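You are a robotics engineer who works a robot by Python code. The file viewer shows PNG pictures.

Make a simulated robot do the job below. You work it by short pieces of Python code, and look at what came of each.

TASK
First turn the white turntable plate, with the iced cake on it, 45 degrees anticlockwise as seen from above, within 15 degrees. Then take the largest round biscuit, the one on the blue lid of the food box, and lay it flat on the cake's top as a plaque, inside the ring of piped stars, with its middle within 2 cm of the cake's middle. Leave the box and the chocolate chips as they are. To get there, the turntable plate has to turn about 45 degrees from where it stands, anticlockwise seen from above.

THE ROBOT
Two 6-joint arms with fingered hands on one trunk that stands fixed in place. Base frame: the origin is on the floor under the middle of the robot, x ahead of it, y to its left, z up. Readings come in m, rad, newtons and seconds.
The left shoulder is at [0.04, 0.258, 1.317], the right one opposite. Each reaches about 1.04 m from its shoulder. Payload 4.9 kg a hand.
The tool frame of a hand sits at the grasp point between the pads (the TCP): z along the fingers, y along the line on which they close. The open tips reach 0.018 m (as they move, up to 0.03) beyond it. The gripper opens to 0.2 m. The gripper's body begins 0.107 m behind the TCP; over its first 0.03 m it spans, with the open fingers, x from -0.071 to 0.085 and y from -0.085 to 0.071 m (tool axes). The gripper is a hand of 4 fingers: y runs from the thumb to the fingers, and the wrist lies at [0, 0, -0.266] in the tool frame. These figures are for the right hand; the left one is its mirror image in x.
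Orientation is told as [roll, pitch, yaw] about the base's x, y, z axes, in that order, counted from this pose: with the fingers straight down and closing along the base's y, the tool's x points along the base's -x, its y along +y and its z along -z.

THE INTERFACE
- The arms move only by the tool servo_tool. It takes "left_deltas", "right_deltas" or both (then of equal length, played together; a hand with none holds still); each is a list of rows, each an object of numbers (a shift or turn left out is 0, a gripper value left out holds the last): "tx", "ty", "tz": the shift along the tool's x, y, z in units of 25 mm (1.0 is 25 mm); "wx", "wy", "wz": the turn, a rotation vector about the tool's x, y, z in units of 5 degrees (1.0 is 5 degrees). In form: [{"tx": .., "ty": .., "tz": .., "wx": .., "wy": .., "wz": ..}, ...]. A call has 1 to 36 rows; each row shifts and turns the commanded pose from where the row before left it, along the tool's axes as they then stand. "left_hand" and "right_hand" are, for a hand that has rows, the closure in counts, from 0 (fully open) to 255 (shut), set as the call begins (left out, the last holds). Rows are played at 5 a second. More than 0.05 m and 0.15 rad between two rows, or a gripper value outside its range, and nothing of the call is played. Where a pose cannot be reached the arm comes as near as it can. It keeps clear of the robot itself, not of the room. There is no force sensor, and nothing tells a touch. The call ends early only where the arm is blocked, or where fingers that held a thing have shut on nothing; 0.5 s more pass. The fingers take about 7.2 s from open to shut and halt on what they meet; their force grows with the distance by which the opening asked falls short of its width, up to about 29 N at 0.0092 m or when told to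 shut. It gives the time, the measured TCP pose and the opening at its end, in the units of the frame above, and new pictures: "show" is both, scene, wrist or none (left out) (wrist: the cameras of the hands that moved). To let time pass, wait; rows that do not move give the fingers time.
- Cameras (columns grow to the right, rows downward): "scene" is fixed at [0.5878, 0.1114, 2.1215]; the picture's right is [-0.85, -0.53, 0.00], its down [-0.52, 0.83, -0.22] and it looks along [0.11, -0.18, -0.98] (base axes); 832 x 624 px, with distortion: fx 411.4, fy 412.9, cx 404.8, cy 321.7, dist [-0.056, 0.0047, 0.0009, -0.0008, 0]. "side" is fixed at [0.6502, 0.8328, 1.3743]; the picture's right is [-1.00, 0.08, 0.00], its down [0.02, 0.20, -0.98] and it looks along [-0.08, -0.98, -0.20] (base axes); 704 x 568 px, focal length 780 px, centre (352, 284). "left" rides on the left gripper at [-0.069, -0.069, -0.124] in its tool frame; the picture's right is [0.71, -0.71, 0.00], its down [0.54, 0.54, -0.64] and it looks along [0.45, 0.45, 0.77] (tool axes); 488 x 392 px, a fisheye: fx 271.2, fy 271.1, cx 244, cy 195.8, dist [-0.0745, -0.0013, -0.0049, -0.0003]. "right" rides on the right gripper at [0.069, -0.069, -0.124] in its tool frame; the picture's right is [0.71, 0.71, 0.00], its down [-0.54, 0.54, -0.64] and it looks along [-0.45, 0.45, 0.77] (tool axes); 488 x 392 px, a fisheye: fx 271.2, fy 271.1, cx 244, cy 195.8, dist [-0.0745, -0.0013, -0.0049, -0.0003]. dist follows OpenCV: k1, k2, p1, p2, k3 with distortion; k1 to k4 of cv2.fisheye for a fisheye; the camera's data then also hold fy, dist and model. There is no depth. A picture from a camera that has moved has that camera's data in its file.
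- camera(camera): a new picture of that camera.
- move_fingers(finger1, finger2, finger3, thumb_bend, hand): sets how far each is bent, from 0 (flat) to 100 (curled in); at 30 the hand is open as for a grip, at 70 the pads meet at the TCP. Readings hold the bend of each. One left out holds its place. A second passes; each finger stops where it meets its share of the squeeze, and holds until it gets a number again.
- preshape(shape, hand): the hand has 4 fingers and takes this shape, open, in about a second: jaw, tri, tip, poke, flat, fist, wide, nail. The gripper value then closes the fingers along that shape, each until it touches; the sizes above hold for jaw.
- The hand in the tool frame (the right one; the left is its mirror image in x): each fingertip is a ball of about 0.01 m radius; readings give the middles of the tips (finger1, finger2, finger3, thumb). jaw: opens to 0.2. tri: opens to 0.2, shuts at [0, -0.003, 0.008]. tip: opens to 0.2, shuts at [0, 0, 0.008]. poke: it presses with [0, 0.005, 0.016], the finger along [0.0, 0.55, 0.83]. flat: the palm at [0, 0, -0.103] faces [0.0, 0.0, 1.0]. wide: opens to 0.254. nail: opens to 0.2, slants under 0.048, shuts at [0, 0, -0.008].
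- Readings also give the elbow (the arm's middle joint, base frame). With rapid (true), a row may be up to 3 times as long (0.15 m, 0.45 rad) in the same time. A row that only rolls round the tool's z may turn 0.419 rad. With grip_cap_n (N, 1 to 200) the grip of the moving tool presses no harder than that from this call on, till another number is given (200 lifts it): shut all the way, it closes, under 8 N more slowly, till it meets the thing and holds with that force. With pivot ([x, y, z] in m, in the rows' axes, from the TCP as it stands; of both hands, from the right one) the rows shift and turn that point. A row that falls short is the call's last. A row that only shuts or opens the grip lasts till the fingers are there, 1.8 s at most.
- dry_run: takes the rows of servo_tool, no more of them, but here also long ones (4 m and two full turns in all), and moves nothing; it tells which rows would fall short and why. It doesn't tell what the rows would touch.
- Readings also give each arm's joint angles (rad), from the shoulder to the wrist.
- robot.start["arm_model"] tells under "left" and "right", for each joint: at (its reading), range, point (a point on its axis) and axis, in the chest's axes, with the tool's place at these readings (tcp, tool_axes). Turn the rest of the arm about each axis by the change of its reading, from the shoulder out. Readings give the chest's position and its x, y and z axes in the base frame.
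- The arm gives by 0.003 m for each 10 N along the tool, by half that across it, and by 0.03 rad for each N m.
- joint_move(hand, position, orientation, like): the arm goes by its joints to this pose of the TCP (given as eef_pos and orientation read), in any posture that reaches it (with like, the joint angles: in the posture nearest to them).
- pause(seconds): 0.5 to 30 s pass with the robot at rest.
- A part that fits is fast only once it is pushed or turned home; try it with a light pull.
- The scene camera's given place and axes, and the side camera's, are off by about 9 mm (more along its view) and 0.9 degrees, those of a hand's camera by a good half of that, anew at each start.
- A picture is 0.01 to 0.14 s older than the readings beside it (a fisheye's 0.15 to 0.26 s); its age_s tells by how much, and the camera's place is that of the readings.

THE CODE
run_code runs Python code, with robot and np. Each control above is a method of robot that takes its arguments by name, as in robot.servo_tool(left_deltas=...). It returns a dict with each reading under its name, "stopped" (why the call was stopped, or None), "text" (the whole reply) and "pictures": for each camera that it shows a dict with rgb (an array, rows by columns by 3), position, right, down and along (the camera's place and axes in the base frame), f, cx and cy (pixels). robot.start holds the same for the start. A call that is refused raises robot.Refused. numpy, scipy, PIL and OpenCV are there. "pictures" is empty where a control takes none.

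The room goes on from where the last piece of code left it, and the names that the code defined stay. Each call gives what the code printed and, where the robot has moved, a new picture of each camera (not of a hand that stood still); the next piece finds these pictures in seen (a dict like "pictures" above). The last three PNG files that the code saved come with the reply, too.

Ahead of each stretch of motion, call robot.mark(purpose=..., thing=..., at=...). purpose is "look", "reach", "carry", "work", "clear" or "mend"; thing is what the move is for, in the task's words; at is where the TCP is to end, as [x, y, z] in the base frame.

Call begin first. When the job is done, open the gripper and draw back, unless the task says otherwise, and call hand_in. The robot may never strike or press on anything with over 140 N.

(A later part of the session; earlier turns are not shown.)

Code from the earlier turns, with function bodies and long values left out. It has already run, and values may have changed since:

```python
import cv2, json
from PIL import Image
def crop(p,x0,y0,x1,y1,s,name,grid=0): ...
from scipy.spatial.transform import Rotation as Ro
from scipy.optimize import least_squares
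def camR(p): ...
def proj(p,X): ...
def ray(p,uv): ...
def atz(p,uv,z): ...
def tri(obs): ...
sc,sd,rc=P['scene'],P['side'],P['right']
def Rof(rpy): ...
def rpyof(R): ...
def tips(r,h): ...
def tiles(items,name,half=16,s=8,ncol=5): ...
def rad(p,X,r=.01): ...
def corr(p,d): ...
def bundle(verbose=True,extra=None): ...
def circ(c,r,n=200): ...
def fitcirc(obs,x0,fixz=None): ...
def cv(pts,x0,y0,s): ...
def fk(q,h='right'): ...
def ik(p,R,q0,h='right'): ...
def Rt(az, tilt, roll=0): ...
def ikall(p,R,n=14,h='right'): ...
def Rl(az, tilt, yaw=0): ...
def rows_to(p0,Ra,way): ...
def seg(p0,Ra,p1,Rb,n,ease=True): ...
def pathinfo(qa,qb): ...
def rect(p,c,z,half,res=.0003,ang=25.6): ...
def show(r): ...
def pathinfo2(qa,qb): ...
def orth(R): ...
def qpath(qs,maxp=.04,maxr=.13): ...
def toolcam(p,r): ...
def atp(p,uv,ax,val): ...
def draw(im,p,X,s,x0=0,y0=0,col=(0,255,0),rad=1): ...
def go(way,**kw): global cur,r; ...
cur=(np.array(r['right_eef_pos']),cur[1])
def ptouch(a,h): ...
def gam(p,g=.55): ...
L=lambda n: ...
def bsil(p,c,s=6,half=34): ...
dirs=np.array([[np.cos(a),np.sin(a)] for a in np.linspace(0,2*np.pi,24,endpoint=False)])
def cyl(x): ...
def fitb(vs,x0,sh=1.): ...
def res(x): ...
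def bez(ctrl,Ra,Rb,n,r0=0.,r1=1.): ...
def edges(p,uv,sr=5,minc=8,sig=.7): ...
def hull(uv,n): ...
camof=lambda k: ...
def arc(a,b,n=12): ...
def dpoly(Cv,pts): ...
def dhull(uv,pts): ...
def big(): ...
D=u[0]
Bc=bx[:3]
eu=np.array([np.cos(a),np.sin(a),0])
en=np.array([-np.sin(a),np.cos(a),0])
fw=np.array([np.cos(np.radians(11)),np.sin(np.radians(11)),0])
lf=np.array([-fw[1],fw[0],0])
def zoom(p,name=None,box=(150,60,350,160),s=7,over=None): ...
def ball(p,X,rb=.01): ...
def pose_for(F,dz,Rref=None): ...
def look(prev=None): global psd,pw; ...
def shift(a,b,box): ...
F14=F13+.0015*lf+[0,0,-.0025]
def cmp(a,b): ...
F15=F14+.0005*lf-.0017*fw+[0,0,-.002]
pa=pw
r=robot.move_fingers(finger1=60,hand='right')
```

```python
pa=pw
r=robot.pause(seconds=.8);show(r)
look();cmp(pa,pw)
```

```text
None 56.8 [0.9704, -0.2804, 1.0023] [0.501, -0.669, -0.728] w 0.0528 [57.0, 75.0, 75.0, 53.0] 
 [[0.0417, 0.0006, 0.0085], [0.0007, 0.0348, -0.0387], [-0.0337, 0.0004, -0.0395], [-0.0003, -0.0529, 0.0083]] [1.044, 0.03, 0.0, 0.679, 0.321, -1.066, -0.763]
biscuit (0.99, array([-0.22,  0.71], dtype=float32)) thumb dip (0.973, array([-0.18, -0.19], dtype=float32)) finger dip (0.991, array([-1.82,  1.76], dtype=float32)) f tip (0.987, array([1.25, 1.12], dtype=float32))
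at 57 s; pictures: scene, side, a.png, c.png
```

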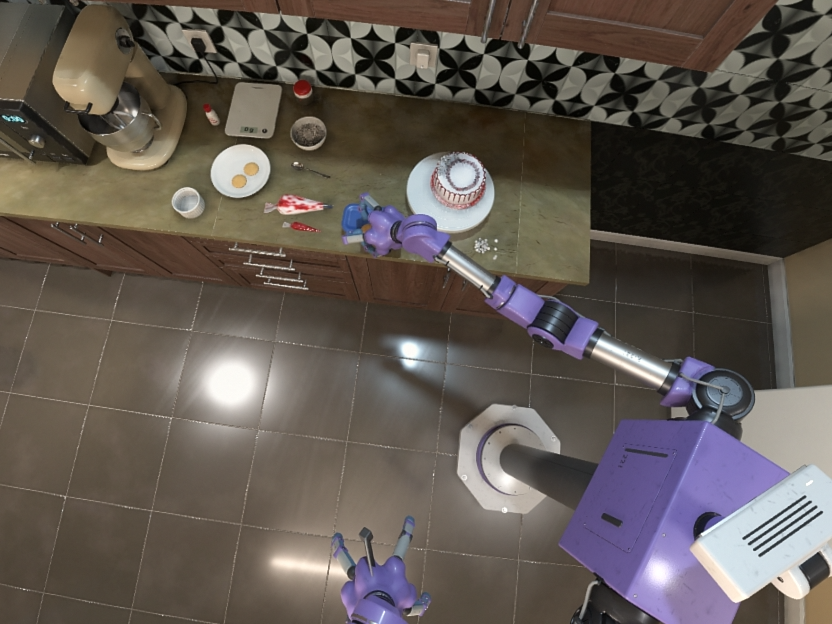

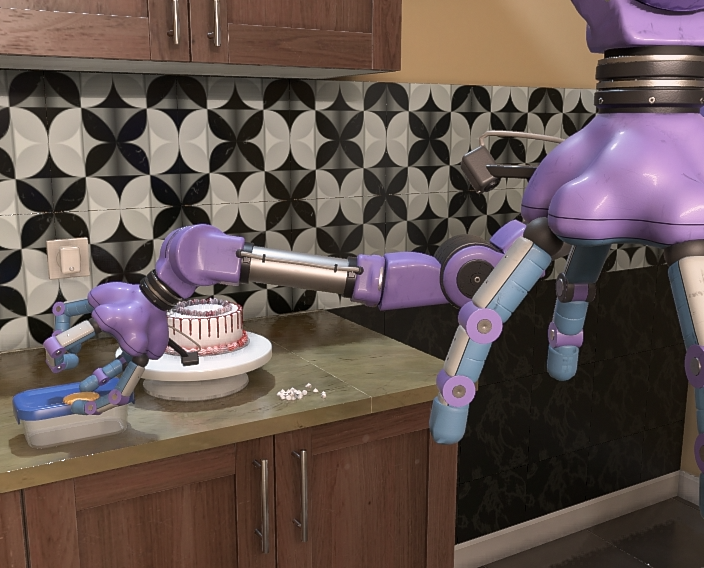

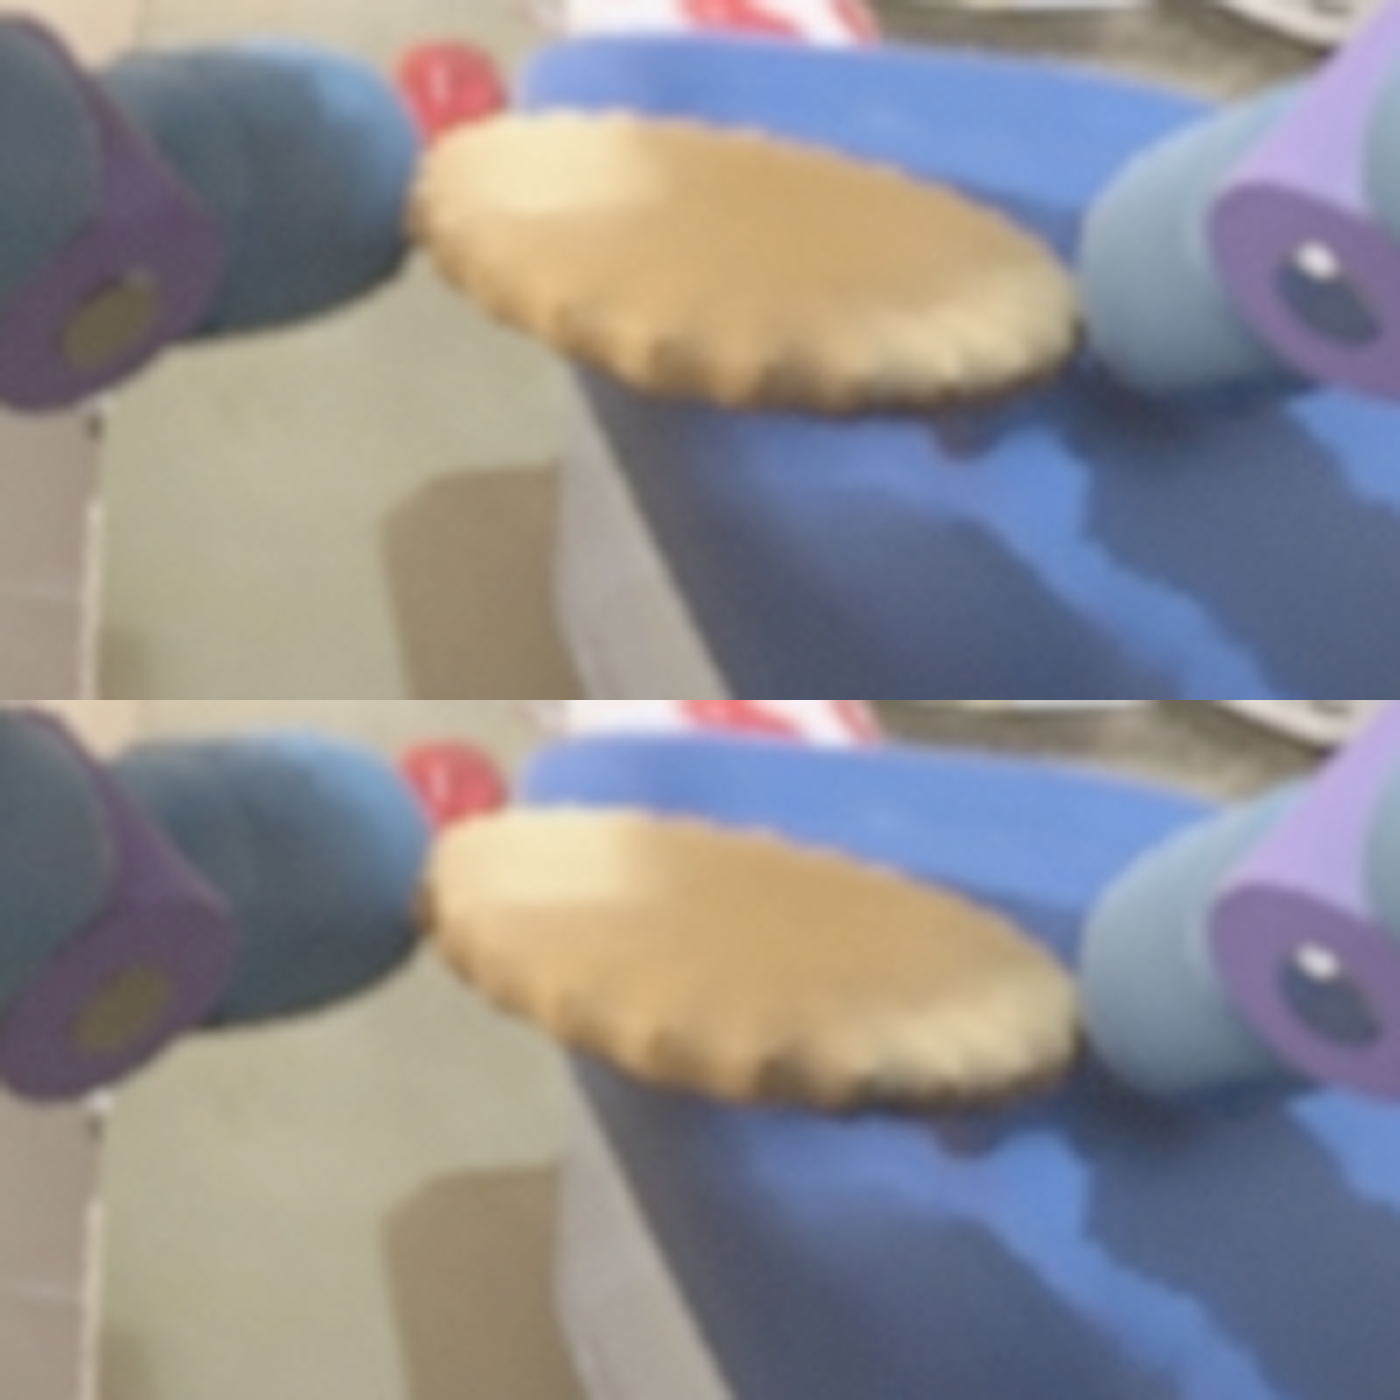

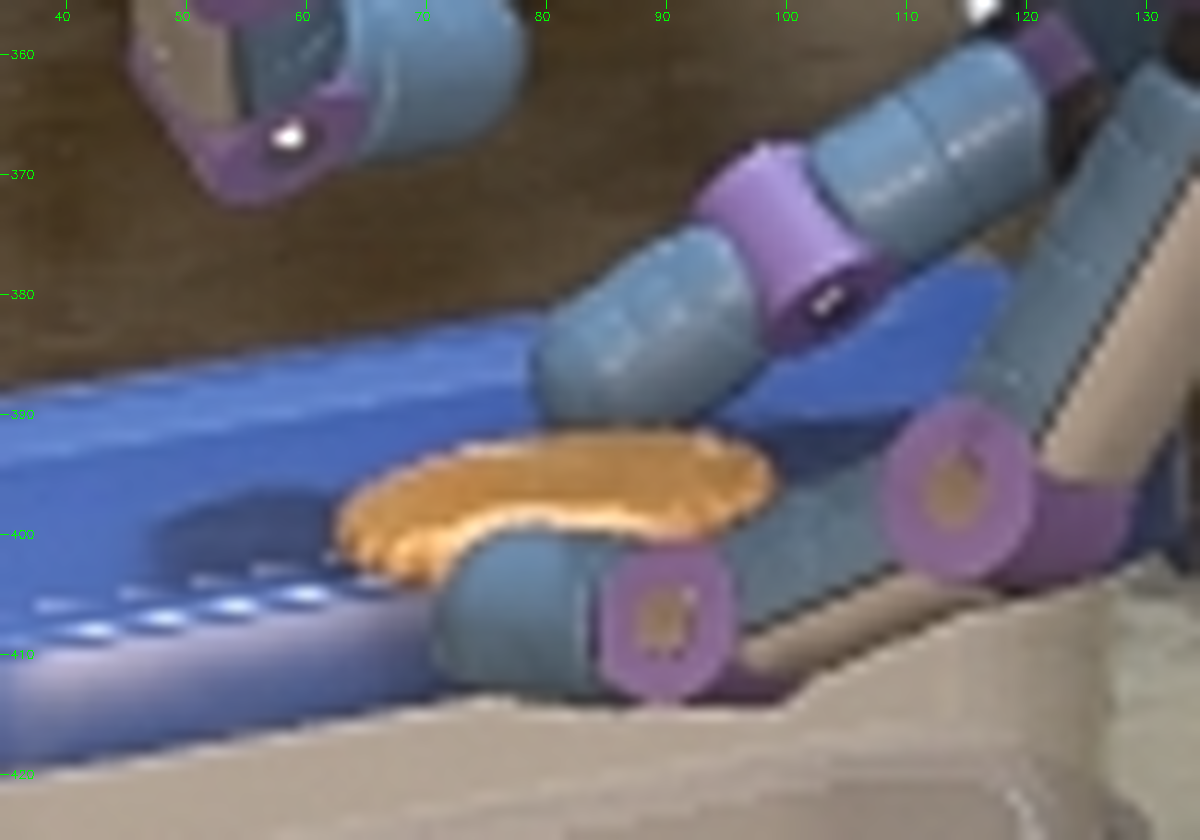

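```python
pa=pw;Pgrip=pw;rgrip=r;curgrip=cur
robot.mark(purpose='carry',thing='largest round biscuit',at=[.82,-.575,1.08])
go(seg(*cur,cur[0]+[0,0,.005]-.002*lf,cur[1],3));show(r)
look();cmp(pa,pw);pa=pw
r=robot.pause(seconds=.8);show(r)
look();cmp(pa,pw)
```

```text
None 57.9 [0.9696, -0.2809, 1.008] [0.501, -0.669, -0.728] w 0.0515 [58.0, 75.0, 75.0, 53.0] 
 [[0.0397, 0.0001, 0.0087], [0.0007, 0.0348, -0.0387], [-0.0337, 0.0004, -0.0395], [-0.0003, -0.0529, 0.0083]] [1.047, 0.031, 0.0, 0.686, 0.328, -1.079, -0.759]
biscuit (0.777, array([ 9.44, -4.8 ], dtype=float32)) thumb dip (0.999, array([0.  , 0.01], dtype=float32)) finger dip (0.988, array([-3.83,  2.98], dtype=float32)) f tip (0.984, array([0.63, 2.95], dtype=float32))
None 58.8 [0.9695, -0.2807, 1.008] [0.501, -0.669, -0.728] w 0.0504 [59.0, 75.0, 75.0, 53.0] 
 [[0.0376, 0.0002, 0.0079], [0.0007, 0.0348, -0.0387], [-0.0337, 0.0004, -0.0395], [-0.0003, -0.0529, 0.0083]] [1.047, 0.031, 0.0, 0.686, 0.326, -1.08, -0.759]
biscuit (0.885, array([ 2.33, -0.21], dtype=float32)) thumb dip (0.999, array([-0.,  0.], dtype=float32)) finger dip (0.984, array([-2.31,  1.77], dtype=float32)) f tip (0.976, array([-1.59, -0.38], dtype=float32))
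at 59 s; pictures: scene, right, side, a.png, c.png
```

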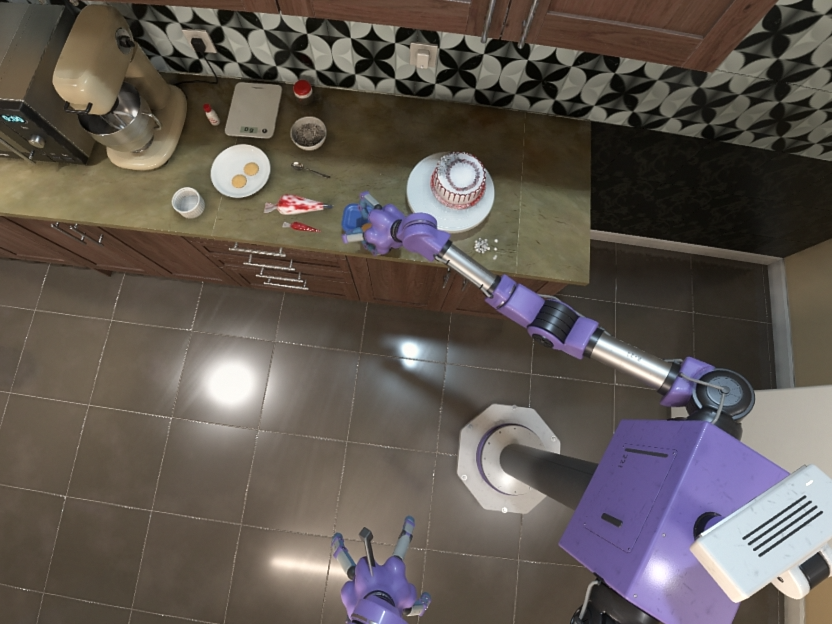

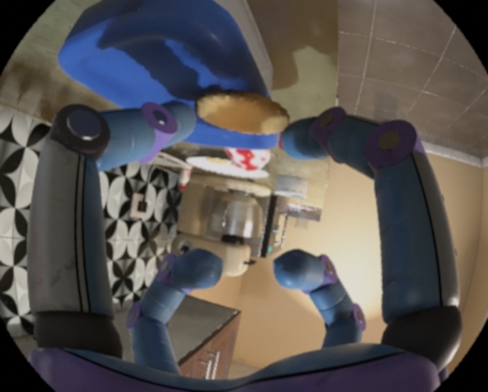

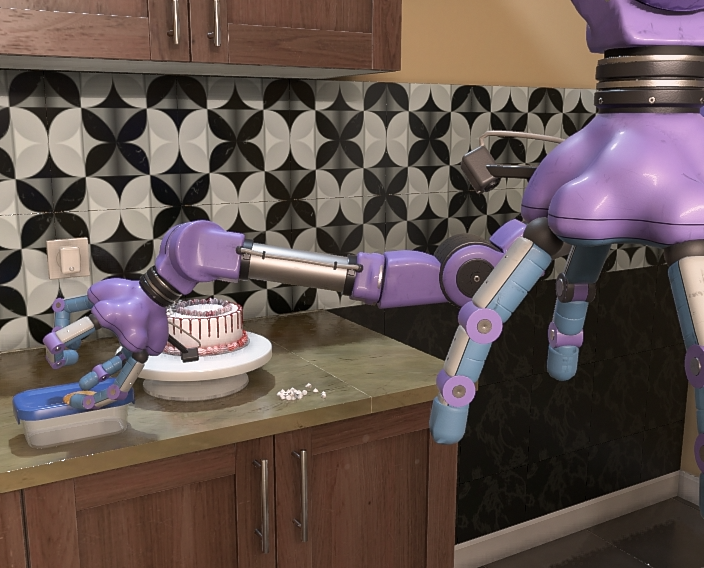

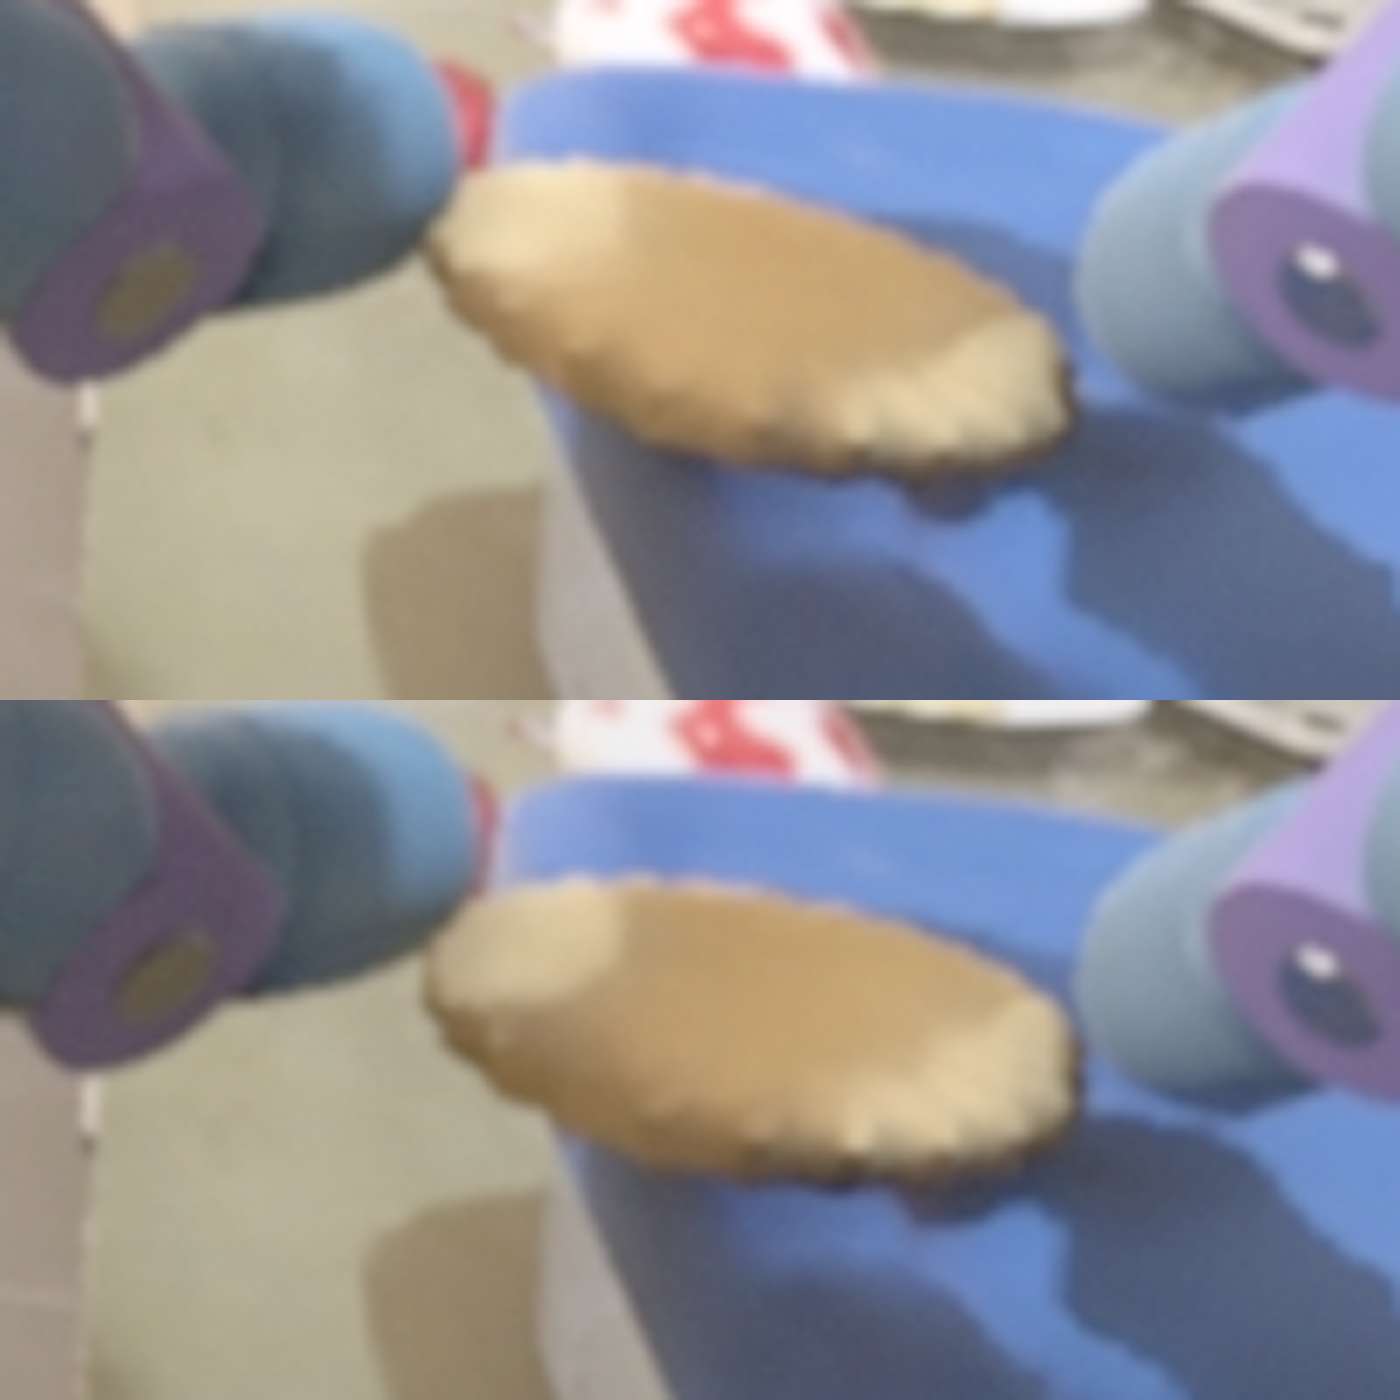

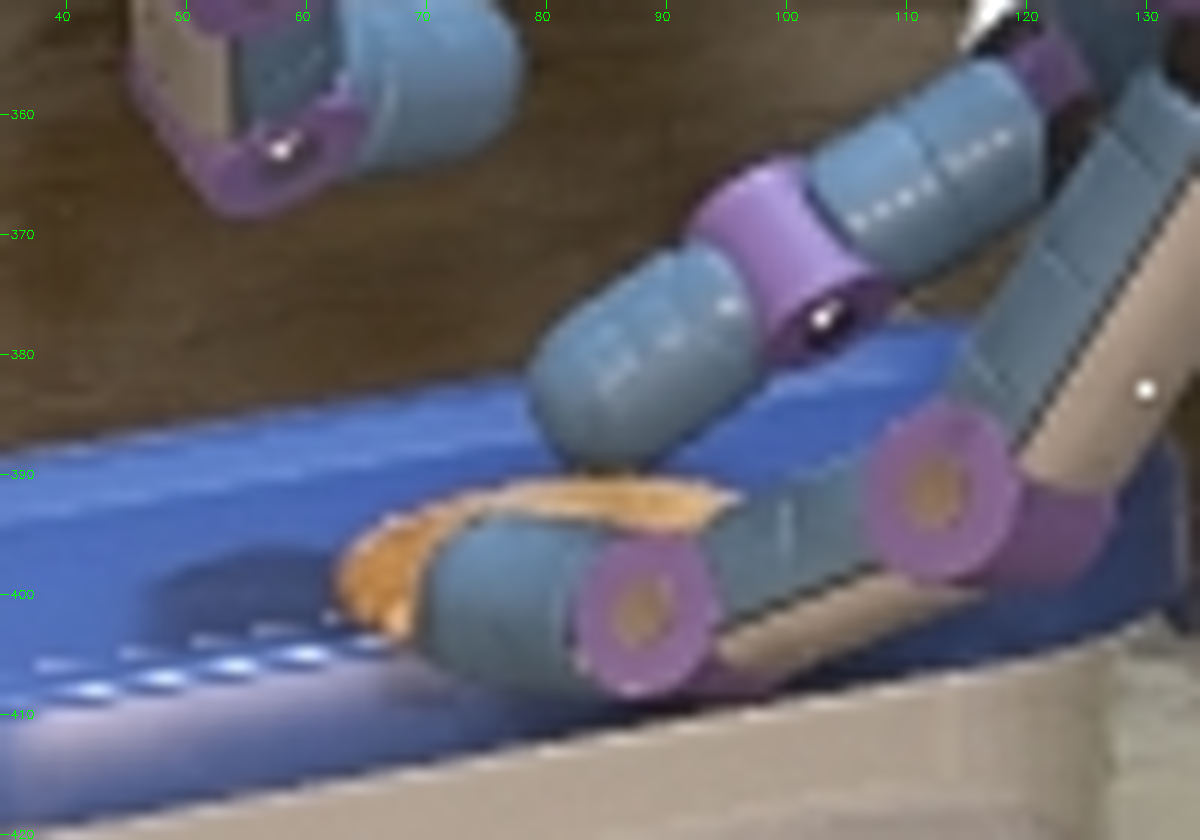

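```python
def fitlevel(pw,psd,x0,free_tilt=False,t=.0042,show_=True):
    W=corr(pw,D['right']);im=pw['rgb'].astype(float)
    s=4;x0_,y0_=170,70
    big_=cv2.resize(im[70:170,170:330],None,fx=s,fy=s,interpolation=cv2.INTER_CUBIC)
    m=((big_[...,0]>1.18*big_[...,1])&(big_[...,0]>1.45*big_[...,2])&(big_[...,1]>1.1*big_[...,2])|((big_[...,0]>170)&(big_[...,0]>1.4*big_[...,2])&(big_[...,1]>130))).astype(np.uint8)
    m=cv2.morphologyEx(m,cv2.MORPH_OPEN,np.ones((5,5),np.uint8));n,l,st,_=cv2.connectedComponentsWithStats(m);m=(l==1+st[1:,4].argmax()).astype(np.uint8)
    k=(max(cv2.findContours(m,cv2.RETR_EXTERNAL,cv2.CHAIN_APPROX_NONE)[0],key=len)[:,0]+.5)/s-.5+[x0_,y0_]
    sil=(k@dirs.T).max(0)
    f=lambda x:np.r_[x[:3],x[3:5],.0247,t]
    def res(x): return np.r_[(proj(W,cyl(f(x)))@dirs.T).max(0)-sil,x[3:5]/(1 if free_tilt else .005)]
    o=least_squares(res,np.r_[x0,0,0],x_scale=[.001]*3+[.02]*2,loss='soft_l1');b=f(o.x)
    if show_: Image.fromarray(zoom(pw,over=[cyl(b)])).save('b.png')
    print('biscuit',b[:3].round(4),np.degrees(b[3:5]).round(1),'rms',np.sqrt((o.fun**2).mean()).round(2),'n,u',((b[:3]-Bc)@en).round(4),((b[:3]-Bc)@eu).round(4))
    return b
b=fitlevel(pw,psd,[.953,-.295,.972])
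im=rect(corr(pw,D['right']),Bc[:2]-.01*eu[:2],b[2]-.002,.05,.00015).astype(float);im=np.clip((im-10)*1.5,0,255).astype(np.uint8)
for n in range(-30,41,5): y=int(333+n/.15);cv2.line(im,(640,y),(666,y),(255,255,0));cv2.putText(im,str(n),(610,y+4),0,.4,(255,0,0))
Image.fromarray(im).save('a.png')
tfg=np.array([.042,0,.008]);ttg=np.array([0,-.0518,.008])
print('cmd tips at grip',(curgrip[0]+curgrip[1]@tfg).round(4),(curgrip[0]+curgrip[1]@ttg).round(4),'read',tips(rgrip,'right')[[0,3]].round(4))
bg=fitlevel(Pgrip,psd,[.953,-.295,.972],True,show_=False)
for X in tips(rgrip,'right')[[0,3]]:
    v=Ro.from_rotvec([bg[3],bg[4],0]).as_matrix().T@(X-bg[:3]);print('tip in biscuit frame: radial',np.hypot(*v[:2]).round(4),'z',v[2].round(4),'fw',(v@fw).round(4))
```

```text
biscuit [ 0.9628 -0.291   0.9686] [-0.1 -0.2] rms 1.11 n,u 0.0078 0.0108
cmd tips at grip [ 0.9496 -0.2572  0.9711] [ 0.9555 -0.3233  0.9778] read [[ 0.9524 -0.2582  0.9708]
 [ 0.9575 -0.3257  0.9768]]
biscuit [ 0.9612 -0.2882  0.9705] [ 3.6 -1.2] rms 0.7 n,u 0.0111 0.0106
tip in biscuit frame: radial 0.0312 z -0.0014 fw -0.0029
tip in biscuit frame: radial 0.0372 z 0.0088 fw -0.0105
at 59 s; pictures: b.png, a.png
```

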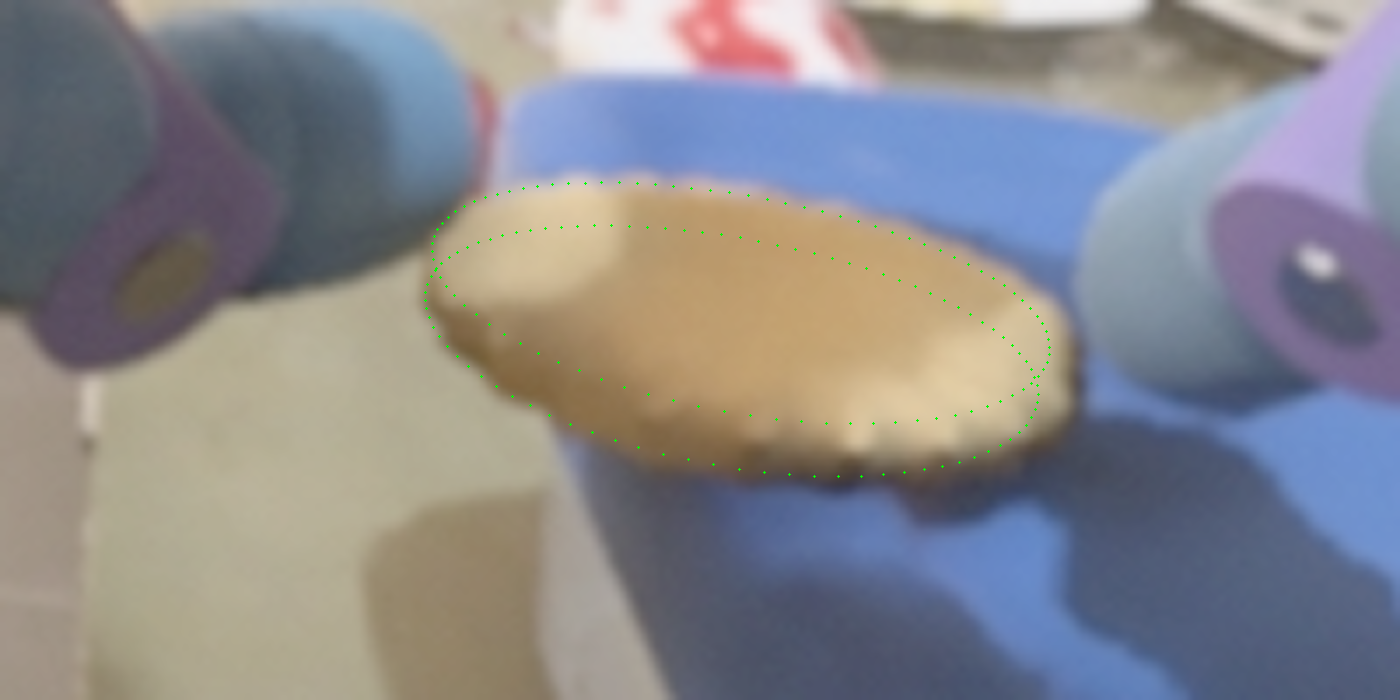

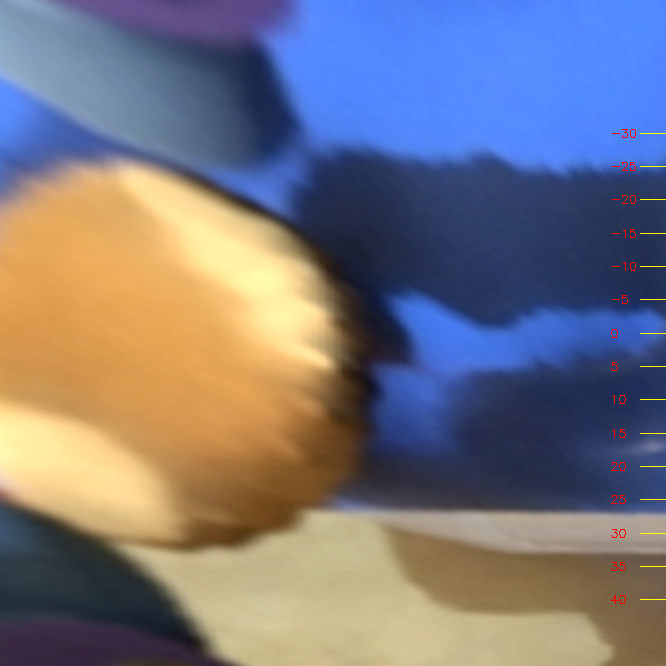

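```python
tf=np.array([.0505,0,.008]);tt=np.array([0,-.045,.008])
Bm=np.array([.9544,-.292,.9723])
G1=Bm+(.0674-.036)*lf+[0,0,.0005]
G2=G1+.0052*lf
robot.mark(purpose='mend',thing='largest round biscuit',at=pose_for(G2,.0055)[0].tolist())
go([(cur[0]+[0,0,.001],cur[1])],grip_cap_n=200)
r=robot.move_fingers(finger1=52.2,thumb_bend=56,hand='right');show(r)
a_=pose_for(G1,.0055)
go(seg(*cur,*a_,5)+seg(*a_,*pose_for(G2,.0055),3));show(r);print(np.array(r['right_eef_pos'])-cur[0]);print(tips(r,'right').round(4))
look();print('box shift px',shift(sd,psd,(5,385,45,430)))
```

```text
None 60.5 [0.9695, -0.2807, 1.008] [0.501, -0.669, -0.728] w 0.0538 [52.0, 75.0, 75.0, 57.0] 
 [[0.0544, 0.0002, 0.0083], [0.0007, 0.0348, -0.0387], [-0.0337, 0.0004, -0.0395], [0.0004, -0.0414, 0.0074]] [1.047, 0.031, 0.0, 0.686, 0.326, -1.08, -0.759]
None 62.4 [0.9733, -0.2887, 1.0042] [0.59, -0.558, -0.79] w 0.0538 [52.0, 75.0, 75.0, 57.0] 
 [[0.0544, 0.0002, 0.0083], [0.0007, 0.0348, -0.0387], [-0.0337, 0.0004, -0.0395], [0.0004, -0.0414, 0.0074]] [1.11, 0.07, 0.0, 0.571, 0.469, -1.058, -0.775]
[ 0.00145007 -0.00153408 -0.00101062]
[[ 0.9467 -0.2551  0.9696]
 [ 0.9589 -0.2637  1.0475]
 [ 0.9657 -0.3118  1.0501]
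 [ 0.9624 -0.3208  0.9792]]
box shift px (0.996, array([-0.09,  0.04], dtype=float32))
at 63 s; pictures: scene, right, side, a.png, c.png
```

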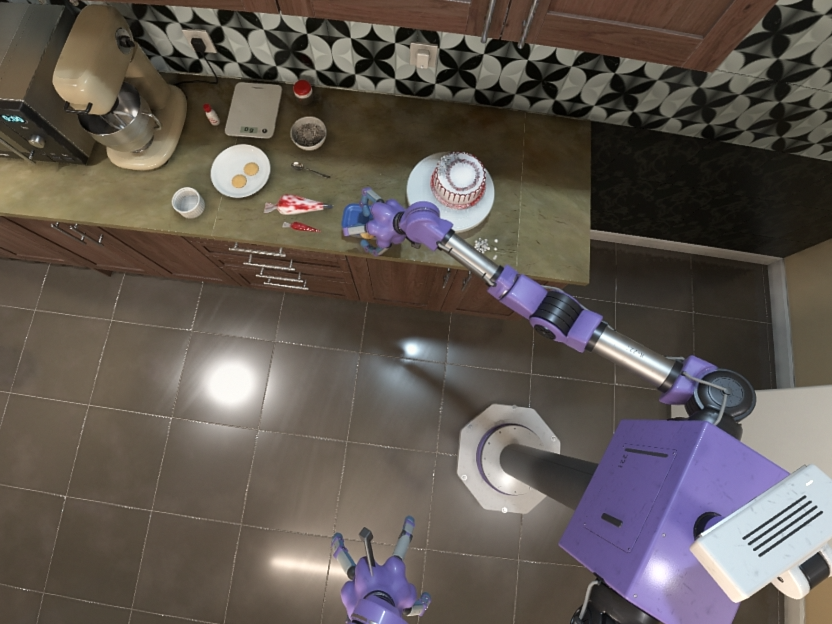

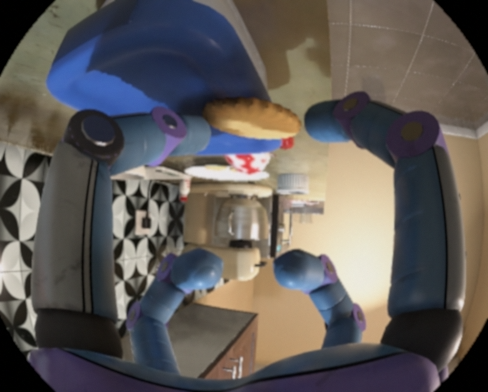

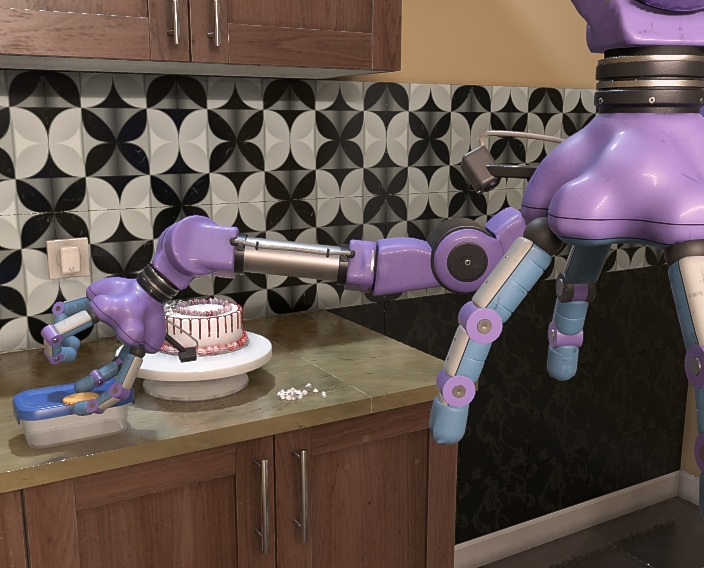

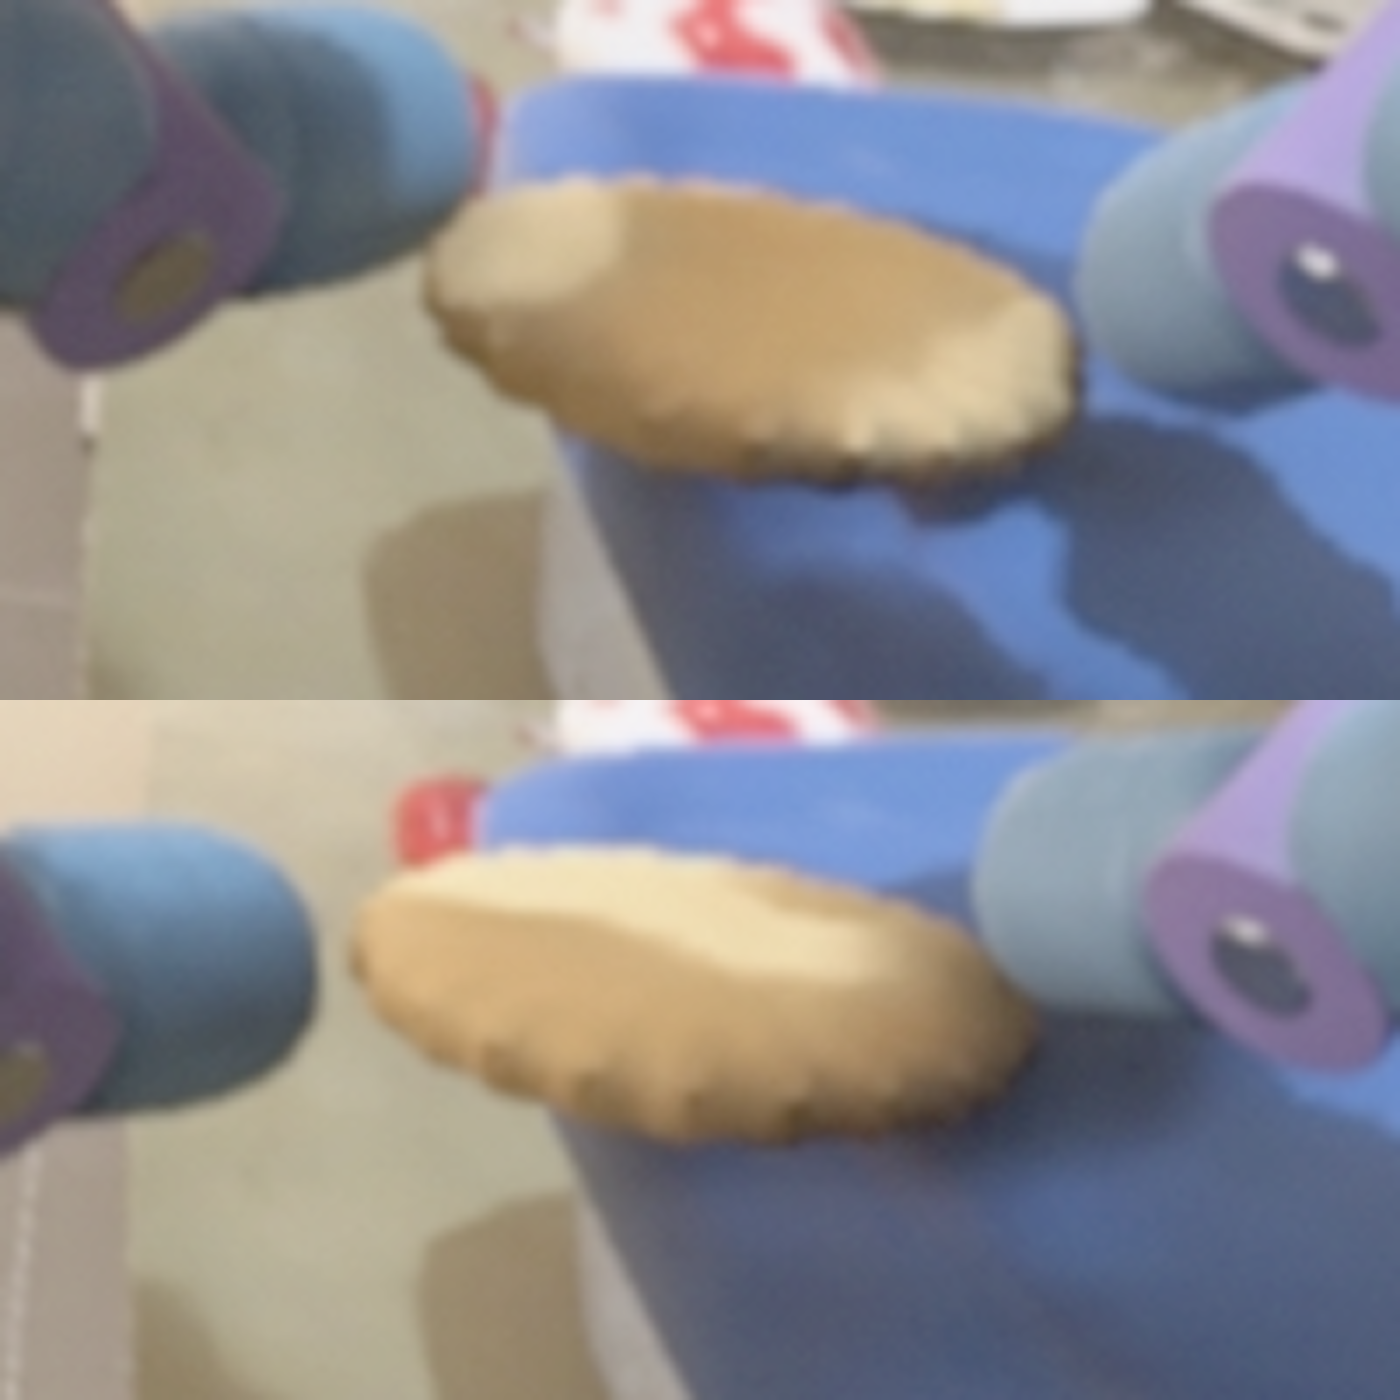

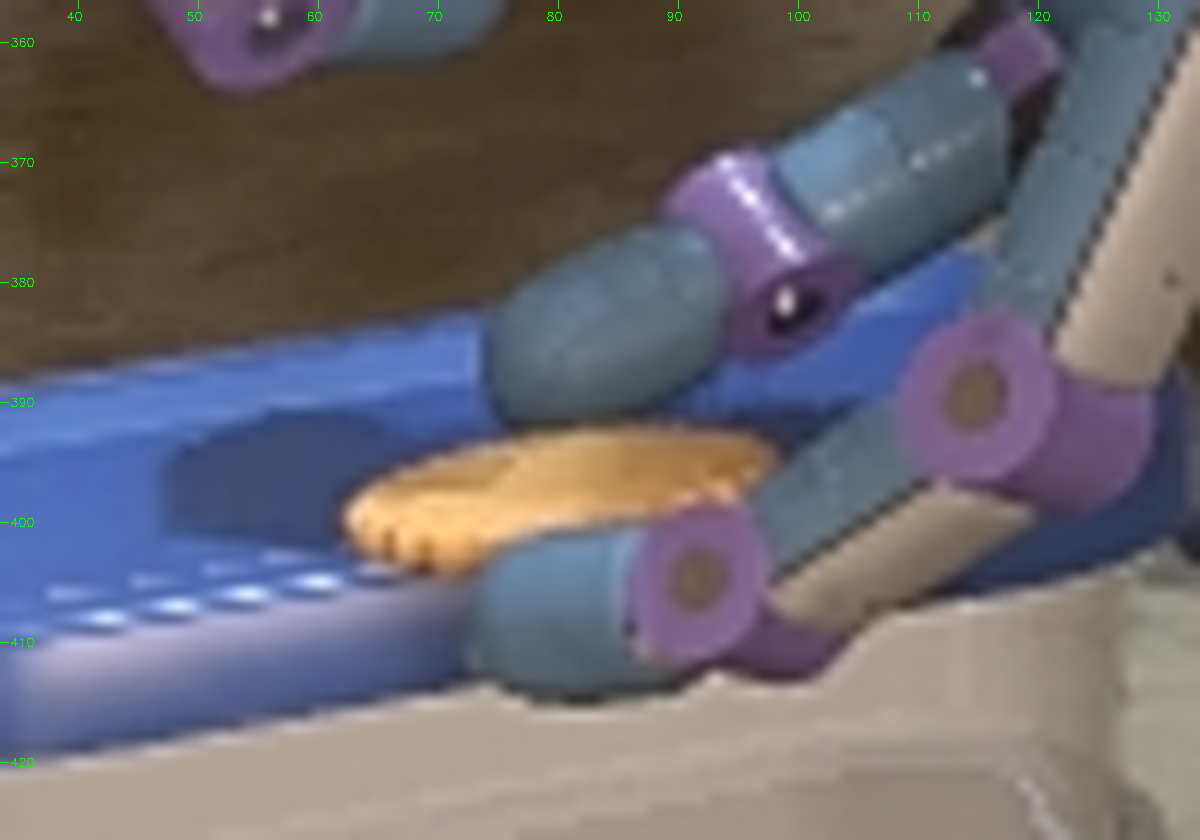

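```python
tf=np.array([.053,0,.008]);tt=np.array([0,-.0417,.0065])
Tc=cur[0]+cur[1]@tt
def pose_thumb(T,dz):
    L=np.linalg.norm(tf-tt);return pose_for(T+lf*np.sqrt(L*L-dz*dz)-[0,0,dz],dz)
T1=Tc-.0045*lf-.0008*fw;T2=T1+[0,0,-.0023]
r=robot.move_fingers(finger1=50.7,hand='right');show(r)
a_=pose_thumb(T1,.0065)
go(seg(*cur,*a_,3)+[a_]+seg(*a_,*pose_thumb(T2,.0055),2),grip_cap_n=3);show(r);print(np.array(r['right_eef_pos'])-cur[0]);print(tips(r,'right').round(4))
look();print('box shift px',shift(sd,psd,(5,385,45,430)))
```

```text
None 64.0 [0.9732, -0.2887, 1.0041] [0.59, -0.558, -0.79] w 0.0586 [50.0, 75.0, 75.0, 57.0] 
 [[0.0588, -0.0004, 0.0082], [0.0007, 0.0348, -0.0387], [-0.0337, 0.0004, -0.0395], [0.0004, -0.0414, 0.0074]] [1.11, 0.07, 0.0, 0.571, 0.469, -1.058, -0.775]
None 65.6 [0.9739, -0.295, 1.0026] [0.636, -0.515, -0.841] w 0.0586 [50.0, 75.0, 75.0, 57.0] 
 [[0.0588, -0.0004, 0.0082], [0.0007, 0.0348, -0.0387], [-0.0337, 0.0004, -0.0395], [0.0004, -0.0414, 0.0074]] [1.119, 0.086, 0.0, 0.545, 0.515, -1.044, -0.759]
[ 0.00092866 -0.00146829 -0.0020794 ]
[[ 0.9454 -0.2563  0.9677]
 [ 0.9602 -0.2722  1.0473]
 [ 0.9657 -0.3205  1.0471]
 [ 0.9622 -0.3252  0.9758]]
box shift px (0.996, array([-0.09,  0.02], dtype=float32))
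at 66 s; pictures: scene, right, side, a.png, c.png
```

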